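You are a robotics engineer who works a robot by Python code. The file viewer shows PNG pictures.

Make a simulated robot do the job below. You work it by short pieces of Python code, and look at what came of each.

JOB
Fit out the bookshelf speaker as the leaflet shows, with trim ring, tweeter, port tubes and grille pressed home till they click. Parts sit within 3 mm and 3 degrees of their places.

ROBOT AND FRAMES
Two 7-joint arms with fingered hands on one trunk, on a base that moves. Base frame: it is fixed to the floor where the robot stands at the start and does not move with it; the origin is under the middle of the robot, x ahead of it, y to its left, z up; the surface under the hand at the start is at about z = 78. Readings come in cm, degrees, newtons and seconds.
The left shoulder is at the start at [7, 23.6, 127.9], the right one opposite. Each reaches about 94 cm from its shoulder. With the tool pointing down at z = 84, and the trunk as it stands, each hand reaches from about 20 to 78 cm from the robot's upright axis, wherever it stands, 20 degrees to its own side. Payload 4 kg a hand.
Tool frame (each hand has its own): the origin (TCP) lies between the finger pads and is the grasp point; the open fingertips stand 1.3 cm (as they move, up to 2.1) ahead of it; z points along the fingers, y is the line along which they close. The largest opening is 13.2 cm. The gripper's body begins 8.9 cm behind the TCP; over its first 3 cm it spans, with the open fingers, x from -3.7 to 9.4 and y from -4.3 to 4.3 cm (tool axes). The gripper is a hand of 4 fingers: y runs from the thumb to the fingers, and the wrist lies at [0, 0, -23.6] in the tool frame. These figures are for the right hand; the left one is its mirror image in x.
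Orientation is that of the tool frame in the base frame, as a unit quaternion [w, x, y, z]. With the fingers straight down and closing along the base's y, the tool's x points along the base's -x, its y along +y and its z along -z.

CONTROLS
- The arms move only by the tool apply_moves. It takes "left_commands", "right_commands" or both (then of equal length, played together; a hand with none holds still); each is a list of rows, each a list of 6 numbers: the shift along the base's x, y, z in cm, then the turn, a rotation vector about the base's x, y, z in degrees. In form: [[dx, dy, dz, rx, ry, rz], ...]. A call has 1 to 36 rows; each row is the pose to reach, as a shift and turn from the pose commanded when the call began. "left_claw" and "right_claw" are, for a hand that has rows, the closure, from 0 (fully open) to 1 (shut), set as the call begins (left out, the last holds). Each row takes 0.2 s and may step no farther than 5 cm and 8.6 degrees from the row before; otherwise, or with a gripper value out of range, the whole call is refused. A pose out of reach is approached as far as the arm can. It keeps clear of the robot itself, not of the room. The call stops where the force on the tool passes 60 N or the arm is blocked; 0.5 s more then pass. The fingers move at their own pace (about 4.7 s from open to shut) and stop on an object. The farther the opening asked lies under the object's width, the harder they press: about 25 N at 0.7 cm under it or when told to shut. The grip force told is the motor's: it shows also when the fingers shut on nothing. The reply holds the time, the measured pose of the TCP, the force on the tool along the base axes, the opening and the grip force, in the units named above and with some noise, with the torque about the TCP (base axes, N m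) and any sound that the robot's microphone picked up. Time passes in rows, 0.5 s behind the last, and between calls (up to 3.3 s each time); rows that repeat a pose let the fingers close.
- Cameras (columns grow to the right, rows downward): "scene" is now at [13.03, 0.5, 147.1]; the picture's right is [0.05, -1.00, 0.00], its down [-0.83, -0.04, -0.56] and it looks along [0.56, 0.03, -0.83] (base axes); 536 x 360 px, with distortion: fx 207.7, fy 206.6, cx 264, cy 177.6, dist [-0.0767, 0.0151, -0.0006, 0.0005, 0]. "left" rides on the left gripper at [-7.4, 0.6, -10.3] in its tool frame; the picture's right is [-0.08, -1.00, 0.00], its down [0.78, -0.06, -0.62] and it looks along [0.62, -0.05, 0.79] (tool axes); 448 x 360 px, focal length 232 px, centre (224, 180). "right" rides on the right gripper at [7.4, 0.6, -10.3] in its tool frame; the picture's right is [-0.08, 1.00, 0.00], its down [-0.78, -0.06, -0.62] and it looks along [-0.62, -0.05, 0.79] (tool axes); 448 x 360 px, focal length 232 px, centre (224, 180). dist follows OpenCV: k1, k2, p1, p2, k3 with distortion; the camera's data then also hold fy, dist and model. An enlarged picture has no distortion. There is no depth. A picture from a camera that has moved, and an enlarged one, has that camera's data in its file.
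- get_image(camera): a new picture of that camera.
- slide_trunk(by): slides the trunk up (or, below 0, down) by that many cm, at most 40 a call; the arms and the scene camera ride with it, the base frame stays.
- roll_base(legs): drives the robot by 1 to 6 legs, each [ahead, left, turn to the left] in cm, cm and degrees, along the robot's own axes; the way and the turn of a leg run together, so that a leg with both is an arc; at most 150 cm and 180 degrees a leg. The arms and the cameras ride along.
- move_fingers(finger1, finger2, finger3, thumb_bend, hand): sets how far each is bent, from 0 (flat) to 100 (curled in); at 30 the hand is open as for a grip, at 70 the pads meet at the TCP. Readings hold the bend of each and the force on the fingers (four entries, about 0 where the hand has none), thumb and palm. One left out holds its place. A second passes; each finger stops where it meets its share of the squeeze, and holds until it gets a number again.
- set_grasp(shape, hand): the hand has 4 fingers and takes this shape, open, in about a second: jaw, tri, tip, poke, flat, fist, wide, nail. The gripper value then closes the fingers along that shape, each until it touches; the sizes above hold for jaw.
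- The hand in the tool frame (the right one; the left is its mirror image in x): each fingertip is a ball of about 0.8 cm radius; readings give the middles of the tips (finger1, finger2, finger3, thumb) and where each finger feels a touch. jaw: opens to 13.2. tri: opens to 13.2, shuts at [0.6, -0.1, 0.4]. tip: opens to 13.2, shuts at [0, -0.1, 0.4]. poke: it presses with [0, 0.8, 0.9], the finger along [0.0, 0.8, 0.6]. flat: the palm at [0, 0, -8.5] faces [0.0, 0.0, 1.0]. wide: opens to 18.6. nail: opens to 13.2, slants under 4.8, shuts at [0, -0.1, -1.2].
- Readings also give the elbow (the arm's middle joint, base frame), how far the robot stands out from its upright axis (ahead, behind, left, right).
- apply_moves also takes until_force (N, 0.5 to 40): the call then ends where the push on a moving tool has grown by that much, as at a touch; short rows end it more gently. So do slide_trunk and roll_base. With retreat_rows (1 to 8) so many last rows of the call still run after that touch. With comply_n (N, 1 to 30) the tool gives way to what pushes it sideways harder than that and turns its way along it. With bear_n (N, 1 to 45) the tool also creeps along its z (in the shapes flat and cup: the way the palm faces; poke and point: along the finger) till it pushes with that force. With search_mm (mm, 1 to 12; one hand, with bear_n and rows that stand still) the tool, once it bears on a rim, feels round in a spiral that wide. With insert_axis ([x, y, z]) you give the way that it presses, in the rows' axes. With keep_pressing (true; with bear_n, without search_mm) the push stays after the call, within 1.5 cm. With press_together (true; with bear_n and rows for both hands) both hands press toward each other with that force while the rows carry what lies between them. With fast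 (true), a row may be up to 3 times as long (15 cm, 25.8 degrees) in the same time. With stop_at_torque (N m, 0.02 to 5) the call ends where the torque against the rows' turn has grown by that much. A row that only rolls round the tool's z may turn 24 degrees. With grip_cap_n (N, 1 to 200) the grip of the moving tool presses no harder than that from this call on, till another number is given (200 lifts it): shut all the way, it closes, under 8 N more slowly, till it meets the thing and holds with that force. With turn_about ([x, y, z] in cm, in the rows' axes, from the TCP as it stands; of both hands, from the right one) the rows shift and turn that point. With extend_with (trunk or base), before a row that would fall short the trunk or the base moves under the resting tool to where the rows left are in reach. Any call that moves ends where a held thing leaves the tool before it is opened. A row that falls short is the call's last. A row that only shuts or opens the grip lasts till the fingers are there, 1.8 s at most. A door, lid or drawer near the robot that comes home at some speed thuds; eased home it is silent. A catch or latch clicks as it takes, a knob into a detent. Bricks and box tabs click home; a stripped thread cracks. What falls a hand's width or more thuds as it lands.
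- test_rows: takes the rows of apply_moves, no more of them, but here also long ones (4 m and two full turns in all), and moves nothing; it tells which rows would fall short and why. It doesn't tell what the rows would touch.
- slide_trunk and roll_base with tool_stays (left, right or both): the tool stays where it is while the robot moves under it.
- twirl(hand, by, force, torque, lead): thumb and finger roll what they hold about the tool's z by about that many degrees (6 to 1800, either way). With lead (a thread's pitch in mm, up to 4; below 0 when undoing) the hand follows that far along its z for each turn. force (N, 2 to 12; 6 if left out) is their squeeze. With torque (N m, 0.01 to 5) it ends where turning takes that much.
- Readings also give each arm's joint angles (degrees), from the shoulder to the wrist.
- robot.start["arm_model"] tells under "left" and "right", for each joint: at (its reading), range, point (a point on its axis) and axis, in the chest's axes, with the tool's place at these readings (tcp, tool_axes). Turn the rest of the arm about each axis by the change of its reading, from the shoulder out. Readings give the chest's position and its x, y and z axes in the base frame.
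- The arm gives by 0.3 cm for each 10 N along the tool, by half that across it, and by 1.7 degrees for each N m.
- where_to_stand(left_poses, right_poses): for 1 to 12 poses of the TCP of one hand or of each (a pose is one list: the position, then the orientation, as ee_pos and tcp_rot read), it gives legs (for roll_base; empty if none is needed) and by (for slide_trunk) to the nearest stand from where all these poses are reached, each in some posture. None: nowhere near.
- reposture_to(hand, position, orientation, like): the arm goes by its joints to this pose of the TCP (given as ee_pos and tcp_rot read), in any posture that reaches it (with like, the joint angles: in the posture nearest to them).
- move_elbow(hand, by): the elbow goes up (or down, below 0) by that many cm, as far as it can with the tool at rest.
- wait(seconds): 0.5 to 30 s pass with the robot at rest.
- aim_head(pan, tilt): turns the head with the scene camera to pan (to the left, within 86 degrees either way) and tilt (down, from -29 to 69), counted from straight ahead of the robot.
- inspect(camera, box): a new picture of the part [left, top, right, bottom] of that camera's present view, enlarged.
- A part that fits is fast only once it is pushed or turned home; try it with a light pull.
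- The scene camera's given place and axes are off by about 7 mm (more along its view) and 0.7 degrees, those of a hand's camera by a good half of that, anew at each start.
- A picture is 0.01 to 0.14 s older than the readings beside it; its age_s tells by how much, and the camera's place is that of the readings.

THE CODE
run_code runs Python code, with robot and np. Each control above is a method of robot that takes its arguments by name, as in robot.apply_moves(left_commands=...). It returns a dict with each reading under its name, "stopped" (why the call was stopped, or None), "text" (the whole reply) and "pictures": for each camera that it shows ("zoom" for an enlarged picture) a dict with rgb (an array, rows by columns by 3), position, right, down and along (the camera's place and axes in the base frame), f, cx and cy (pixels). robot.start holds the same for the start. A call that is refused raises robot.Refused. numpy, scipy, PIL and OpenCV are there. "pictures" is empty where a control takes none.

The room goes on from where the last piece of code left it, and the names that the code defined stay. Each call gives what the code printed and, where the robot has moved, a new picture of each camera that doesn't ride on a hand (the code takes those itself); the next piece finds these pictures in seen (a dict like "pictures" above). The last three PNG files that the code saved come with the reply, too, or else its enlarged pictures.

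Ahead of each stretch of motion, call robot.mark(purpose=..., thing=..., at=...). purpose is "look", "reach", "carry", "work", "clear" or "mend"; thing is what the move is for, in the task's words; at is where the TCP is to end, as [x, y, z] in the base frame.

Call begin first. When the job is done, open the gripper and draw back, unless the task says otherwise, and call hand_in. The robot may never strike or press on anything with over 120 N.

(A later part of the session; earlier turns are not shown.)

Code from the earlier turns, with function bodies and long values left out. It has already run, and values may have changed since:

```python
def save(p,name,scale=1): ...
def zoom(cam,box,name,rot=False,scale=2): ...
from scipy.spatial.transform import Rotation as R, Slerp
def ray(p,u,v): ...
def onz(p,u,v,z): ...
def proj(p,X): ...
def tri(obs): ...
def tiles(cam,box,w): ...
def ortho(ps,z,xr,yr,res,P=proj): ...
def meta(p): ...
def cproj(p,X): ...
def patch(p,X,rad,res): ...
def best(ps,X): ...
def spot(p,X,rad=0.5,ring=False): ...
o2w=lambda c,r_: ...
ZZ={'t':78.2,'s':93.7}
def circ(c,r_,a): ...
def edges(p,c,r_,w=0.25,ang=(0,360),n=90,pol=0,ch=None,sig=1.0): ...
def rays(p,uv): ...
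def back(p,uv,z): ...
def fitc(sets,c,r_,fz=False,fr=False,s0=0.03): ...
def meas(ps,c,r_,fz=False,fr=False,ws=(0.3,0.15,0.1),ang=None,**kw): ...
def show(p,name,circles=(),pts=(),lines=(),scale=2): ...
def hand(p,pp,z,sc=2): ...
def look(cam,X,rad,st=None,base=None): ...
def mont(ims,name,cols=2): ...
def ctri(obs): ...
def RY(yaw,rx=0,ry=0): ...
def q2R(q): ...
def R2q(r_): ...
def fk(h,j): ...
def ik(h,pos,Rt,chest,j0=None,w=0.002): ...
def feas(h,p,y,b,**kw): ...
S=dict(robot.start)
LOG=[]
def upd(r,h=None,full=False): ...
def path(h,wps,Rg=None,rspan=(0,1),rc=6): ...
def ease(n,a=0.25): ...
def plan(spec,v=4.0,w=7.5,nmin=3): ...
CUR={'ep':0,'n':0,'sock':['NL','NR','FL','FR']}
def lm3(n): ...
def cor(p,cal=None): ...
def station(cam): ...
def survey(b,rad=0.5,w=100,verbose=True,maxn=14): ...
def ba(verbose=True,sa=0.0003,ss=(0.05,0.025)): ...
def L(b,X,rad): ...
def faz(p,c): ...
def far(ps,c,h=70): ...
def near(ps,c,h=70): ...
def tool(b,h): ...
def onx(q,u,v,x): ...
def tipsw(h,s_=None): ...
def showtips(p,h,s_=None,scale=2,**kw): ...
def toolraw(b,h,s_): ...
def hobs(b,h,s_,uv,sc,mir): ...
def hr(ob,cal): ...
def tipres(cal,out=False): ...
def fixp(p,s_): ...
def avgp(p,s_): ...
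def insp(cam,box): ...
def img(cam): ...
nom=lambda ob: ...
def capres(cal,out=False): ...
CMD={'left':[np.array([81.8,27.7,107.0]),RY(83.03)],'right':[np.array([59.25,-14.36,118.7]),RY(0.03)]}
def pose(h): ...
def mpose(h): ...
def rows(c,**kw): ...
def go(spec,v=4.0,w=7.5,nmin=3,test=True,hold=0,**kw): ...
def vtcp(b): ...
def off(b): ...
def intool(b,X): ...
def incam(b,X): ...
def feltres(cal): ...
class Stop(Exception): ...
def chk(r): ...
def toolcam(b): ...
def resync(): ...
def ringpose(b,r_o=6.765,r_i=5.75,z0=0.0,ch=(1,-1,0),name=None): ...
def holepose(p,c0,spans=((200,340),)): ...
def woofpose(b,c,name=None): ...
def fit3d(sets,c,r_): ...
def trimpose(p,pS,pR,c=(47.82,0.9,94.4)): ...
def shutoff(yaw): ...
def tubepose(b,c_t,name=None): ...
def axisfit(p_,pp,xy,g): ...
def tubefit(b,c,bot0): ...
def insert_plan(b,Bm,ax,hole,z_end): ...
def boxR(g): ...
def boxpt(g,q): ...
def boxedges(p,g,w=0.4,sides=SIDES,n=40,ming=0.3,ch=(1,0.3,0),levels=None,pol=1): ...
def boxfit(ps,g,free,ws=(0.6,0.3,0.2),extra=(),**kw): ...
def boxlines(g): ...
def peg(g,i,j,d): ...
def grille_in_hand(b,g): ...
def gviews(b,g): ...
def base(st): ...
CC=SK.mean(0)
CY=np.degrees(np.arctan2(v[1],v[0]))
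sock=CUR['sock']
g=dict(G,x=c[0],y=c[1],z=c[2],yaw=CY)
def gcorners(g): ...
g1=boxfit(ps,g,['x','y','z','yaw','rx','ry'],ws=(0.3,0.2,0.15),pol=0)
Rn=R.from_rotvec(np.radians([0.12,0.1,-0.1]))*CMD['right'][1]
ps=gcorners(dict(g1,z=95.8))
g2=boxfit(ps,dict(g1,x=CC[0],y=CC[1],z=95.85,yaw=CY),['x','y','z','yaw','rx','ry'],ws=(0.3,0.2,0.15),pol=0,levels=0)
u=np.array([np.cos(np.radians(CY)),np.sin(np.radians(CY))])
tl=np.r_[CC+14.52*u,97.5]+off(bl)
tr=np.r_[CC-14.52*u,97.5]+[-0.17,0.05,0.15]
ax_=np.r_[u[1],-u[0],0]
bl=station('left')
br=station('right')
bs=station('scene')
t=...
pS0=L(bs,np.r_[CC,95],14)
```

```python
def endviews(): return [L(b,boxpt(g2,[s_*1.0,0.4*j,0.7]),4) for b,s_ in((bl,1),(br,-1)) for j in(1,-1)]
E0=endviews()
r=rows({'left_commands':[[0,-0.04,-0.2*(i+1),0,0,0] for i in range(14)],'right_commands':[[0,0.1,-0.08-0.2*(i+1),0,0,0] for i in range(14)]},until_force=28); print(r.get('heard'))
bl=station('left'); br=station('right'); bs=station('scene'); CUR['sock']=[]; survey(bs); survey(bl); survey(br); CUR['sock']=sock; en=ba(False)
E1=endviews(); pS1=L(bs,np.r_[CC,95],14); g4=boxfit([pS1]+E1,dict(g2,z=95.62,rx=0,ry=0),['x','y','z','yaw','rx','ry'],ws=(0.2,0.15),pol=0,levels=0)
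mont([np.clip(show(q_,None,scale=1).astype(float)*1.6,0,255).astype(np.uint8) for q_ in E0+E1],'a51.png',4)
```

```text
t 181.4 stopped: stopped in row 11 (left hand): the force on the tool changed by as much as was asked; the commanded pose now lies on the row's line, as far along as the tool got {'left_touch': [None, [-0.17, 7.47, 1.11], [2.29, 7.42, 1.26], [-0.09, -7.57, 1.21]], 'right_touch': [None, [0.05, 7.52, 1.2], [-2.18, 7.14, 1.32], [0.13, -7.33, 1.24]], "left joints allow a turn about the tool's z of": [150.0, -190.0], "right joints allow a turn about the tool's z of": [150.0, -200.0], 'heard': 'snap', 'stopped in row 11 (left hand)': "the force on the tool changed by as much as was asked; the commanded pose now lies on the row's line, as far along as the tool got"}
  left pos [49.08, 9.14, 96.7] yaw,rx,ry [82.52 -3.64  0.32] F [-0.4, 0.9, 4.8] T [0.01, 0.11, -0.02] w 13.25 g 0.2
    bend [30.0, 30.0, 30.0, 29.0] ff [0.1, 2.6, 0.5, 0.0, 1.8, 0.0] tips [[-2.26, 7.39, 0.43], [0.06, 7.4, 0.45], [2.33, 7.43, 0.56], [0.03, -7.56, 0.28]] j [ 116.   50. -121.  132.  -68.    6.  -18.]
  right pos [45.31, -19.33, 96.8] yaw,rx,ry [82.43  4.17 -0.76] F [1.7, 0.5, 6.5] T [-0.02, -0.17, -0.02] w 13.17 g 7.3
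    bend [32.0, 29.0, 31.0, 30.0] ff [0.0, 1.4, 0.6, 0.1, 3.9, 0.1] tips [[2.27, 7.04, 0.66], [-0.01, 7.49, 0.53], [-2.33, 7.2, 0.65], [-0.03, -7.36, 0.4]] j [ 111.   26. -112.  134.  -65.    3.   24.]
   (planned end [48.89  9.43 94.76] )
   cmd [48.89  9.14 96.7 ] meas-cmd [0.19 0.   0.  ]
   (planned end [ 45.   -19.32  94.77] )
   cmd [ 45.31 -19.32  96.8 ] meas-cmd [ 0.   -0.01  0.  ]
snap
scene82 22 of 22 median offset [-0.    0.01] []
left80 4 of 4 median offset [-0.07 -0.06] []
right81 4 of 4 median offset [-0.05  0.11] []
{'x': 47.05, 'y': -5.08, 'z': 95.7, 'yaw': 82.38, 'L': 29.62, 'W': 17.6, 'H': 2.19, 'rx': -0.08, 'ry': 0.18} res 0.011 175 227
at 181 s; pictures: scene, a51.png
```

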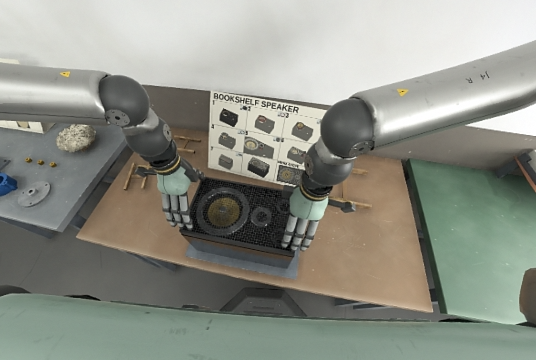

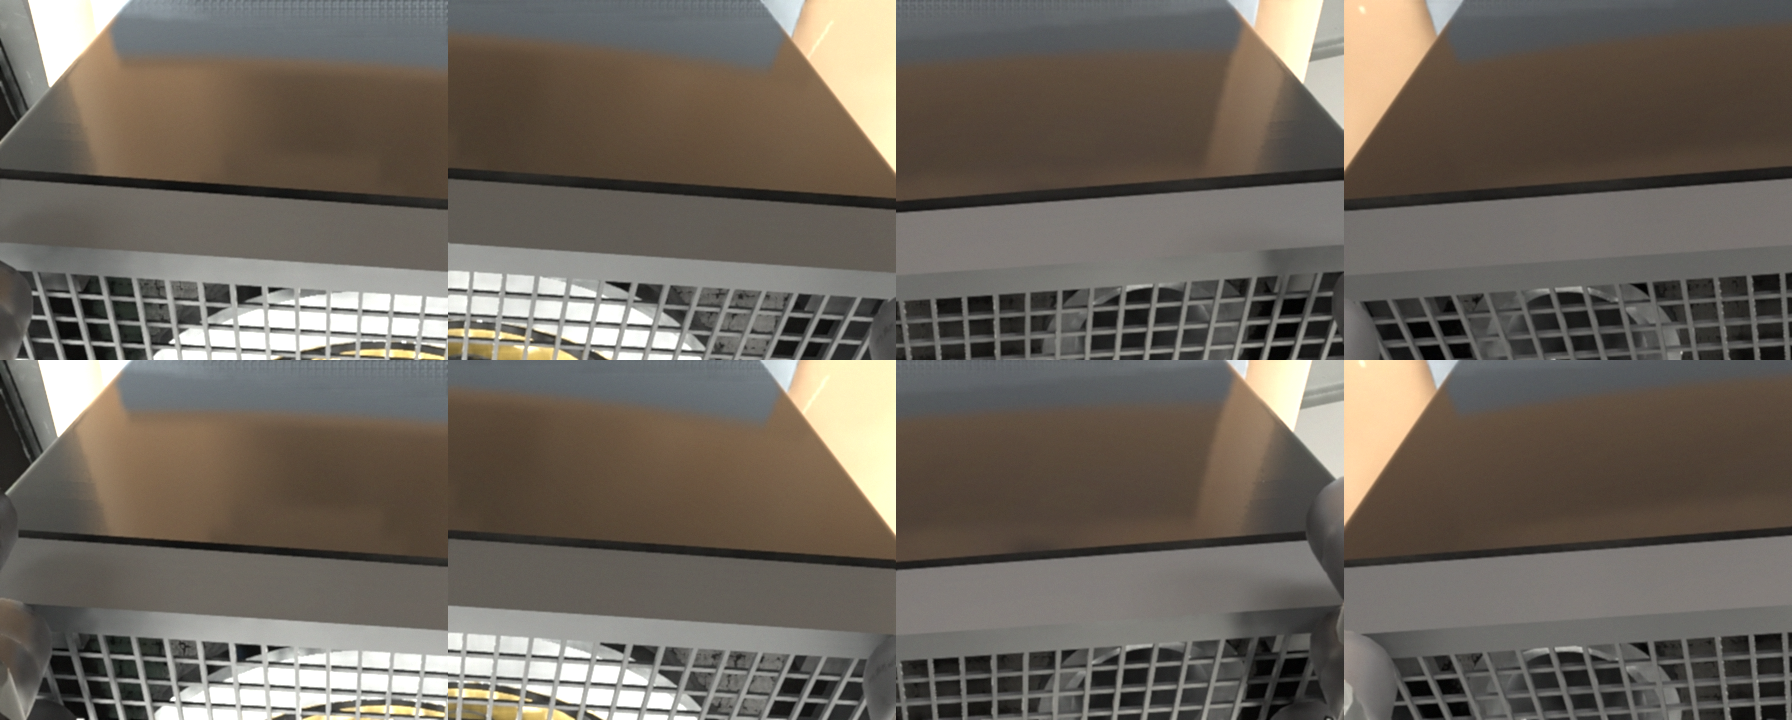

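```python
robot.mark(purpose='clear',thing='grille',at=[48,-36,109])
cl=CMD['left'][0]; cr=CMD['right'][0]
chk(go({'left':([cl+[0,0,6],[49,26,109]],RY(82.6)),'right':([cr+[0,0,6],[49,-36,109]],RY(82.6))},v=3.5,left_claw=0,right_claw=0))
bl=station('left'); br=station('right'); bs=station('scene'); CUR['sock']=[]; survey(bs); survey(bl); survey(br); CUR['sock']=sock; en=ba(False)
pS=L(bs,np.r_[CC,94],14); pL=L(bl,np.r_[CC+12*u,94],10); pR=L(br,np.r_[CC-12*u,94],10)
g5=boxfit([pS,pL,pR],dict(g2,z=95.62,rx=0,ry=0),['x','y','z','yaw','rx','ry'],ws=(0.2,0.15),pol=0,levels=0); print(CC,CY,ZZ)
mont([show(pS,None,scale=1.67),np.clip(show(pL,None).astype(float)*1.3,0,255).astype(np.uint8),np.clip(show(pR,None).astype(float)*1.3,0,255).astype(np.uint8),show(insp('scene',[60,80,450,330]),None,scale=1.67)],'a52.png')
print([(l['time'],l['heard']) for l in LOG if l.get('heard')])
```

```text
t 184.4 stopped: None {"left joints allow a turn about the tool's z of": [120.0, -220.0], "right joints allow a turn about the tool's z of": [170.0, -170.0]}
  left pos [49.18, 26.02, 108.78] yaw,rx,ry [82.38 -0.15  0.17] F [-0.5, -0.9, -0.1] T [0.02, -0.04, -0.02] w 18.54 g 0.1
    bend [1.0, 2.0, 2.0, 0.0] ff [0.0, 0.0, 0.0, 0.1, 0.1, 0.1] tips [[-2.25, 10.24, -1.29], [0.01, 10.15, -1.29], [2.25, 10.19, -1.31], [0.01, -10.19, -1.59]] j [ 155.   66. -144.  126.  -84.   23.  -48.]
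  right pos [48.81, -35.87, 108.77] yaw,rx,ry [82.46  0.22 -0.42] F [0.4, -0.2, -0.5] T [0.02, 0.01, 0.02] w 18.51 g 0.0
    bend [2.0, 2.0, 4.0, 0.0] ff [0.0, 0.0, 0.0, 0.0, 0.0, 0.0] tips [[2.31, 10.17, -1.21], [-0.07, 10.19, -1.08], [-2.32, 10.1, -1.18], [0.02, -10.21, -1.63]] j [ 137.   51. -121.  135.  -75.   25.   -3.]
   cmd [ 49.  26. 109.] meas-cmd [ 0.18  0.02 -0.22]
   cmd [ 49. -36. 109.] meas-cmd [-0.19  0.13 -0.23]
scene85 31 of 31 median offset [-0.01  0.  ] []
left83 16 of 16 median offset [ 0.15 -0.02] []
right84 21 of 21 median offset [-0.01 -0.17] []
{'x': 47.07, 'y': -5.07, 'z': 95.67, 'yaw': 82.37, 'L': 29.62, 'W': 17.6, 'H': 2.19, 'rx': -0.05, 'ry': 0.11} res 0.012 300 304
[47.05 -5.07] 82.54550863677021 {'t': np.float64(78.06367975459354), 's': np.float64(93.45903571265326)}
[(90.3, 'snap'), (123.7, 'snap'), (138.6, 'snap'), (152.5, 'snap'), (181.4, 'snap')]
at 184 s; pictures: scene, a52.png
```

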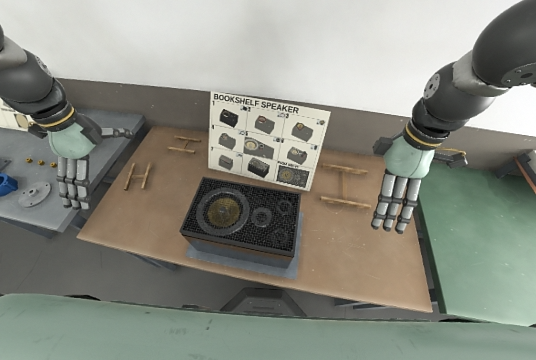

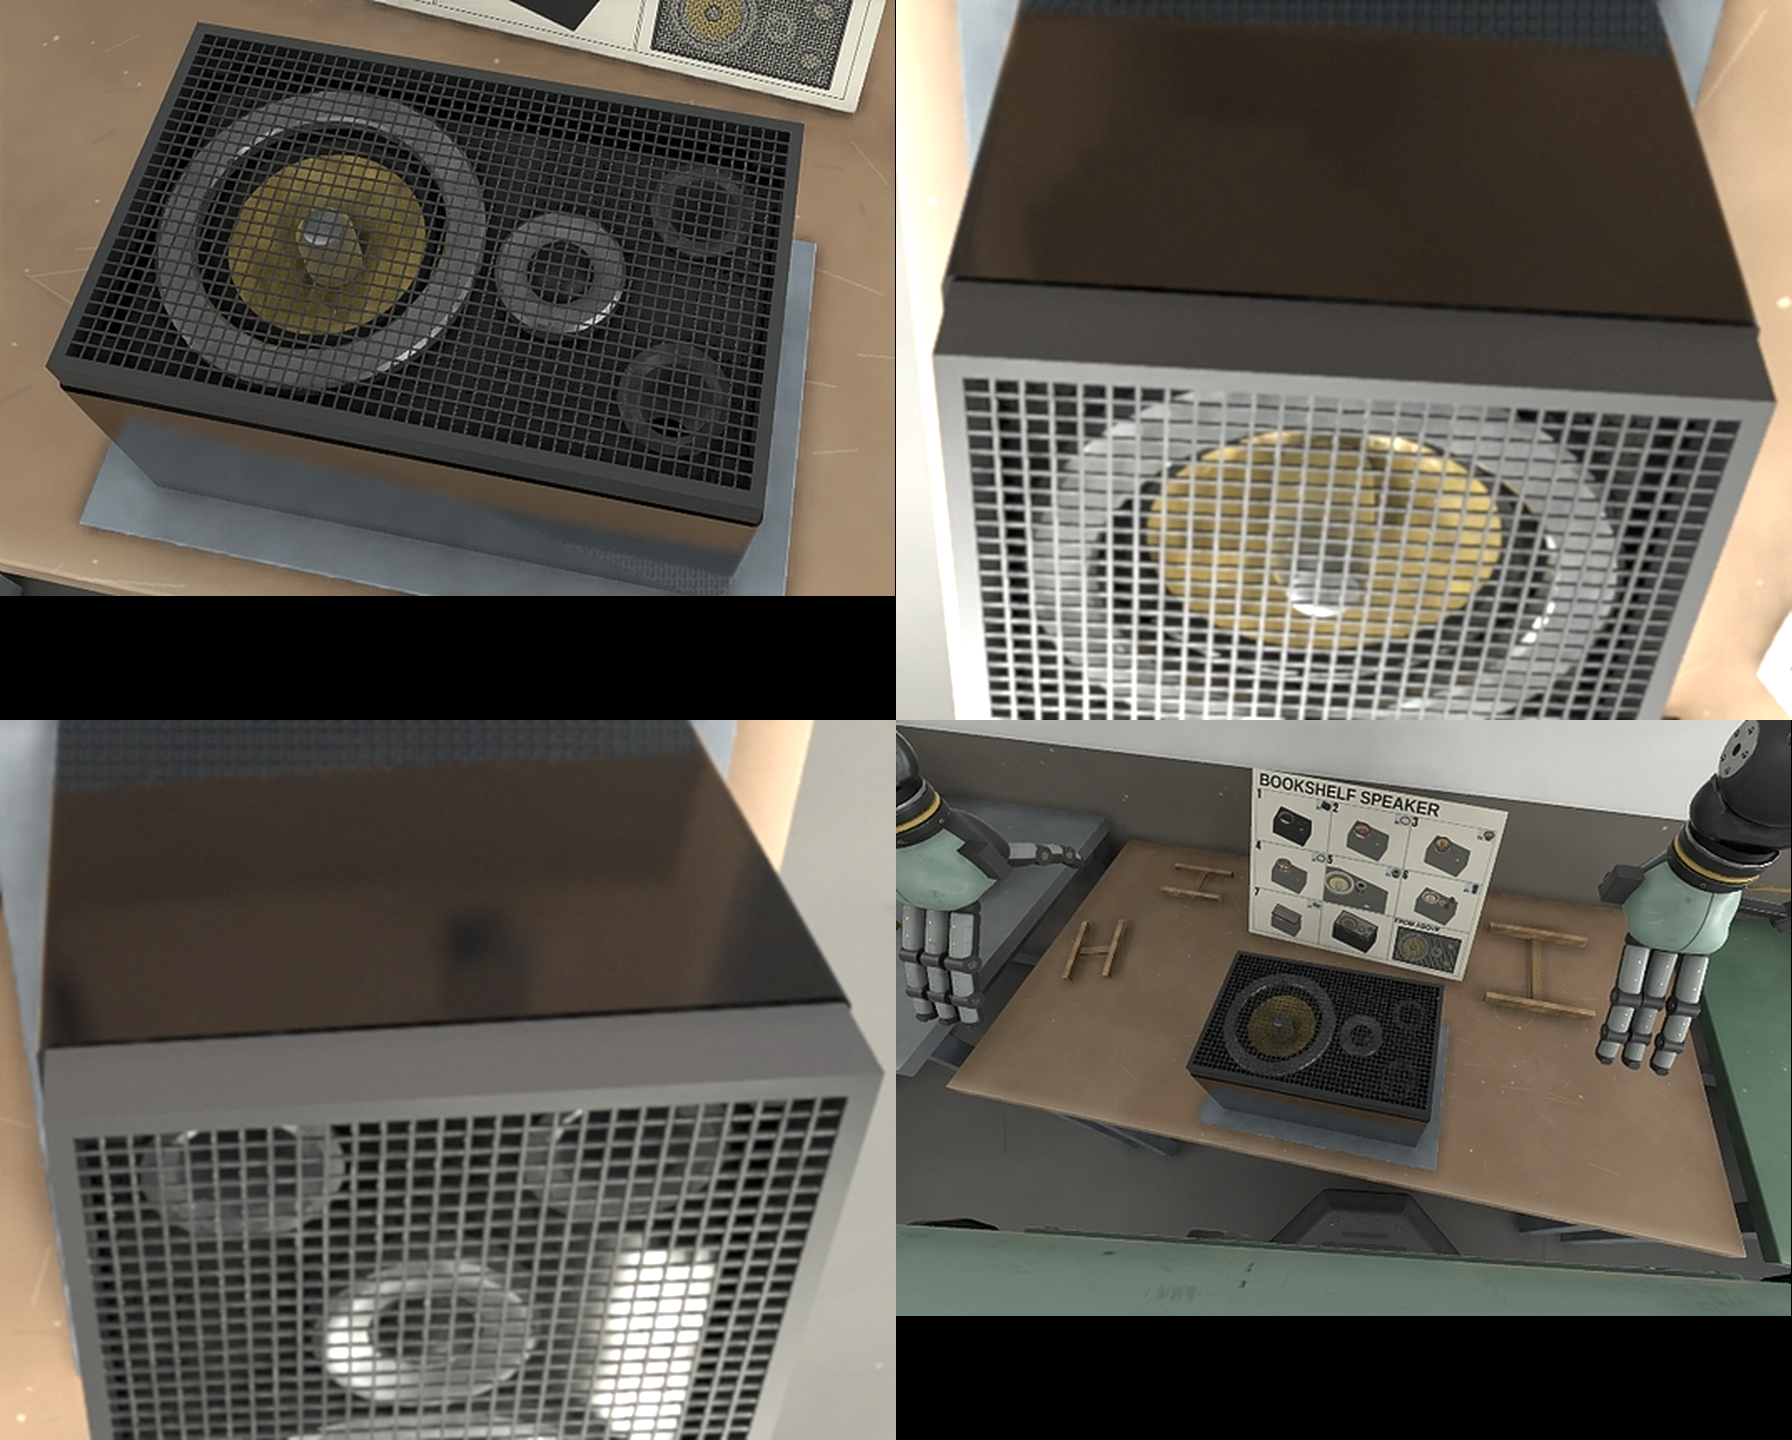

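Request:
hand_in()

```text
Handed in.
```

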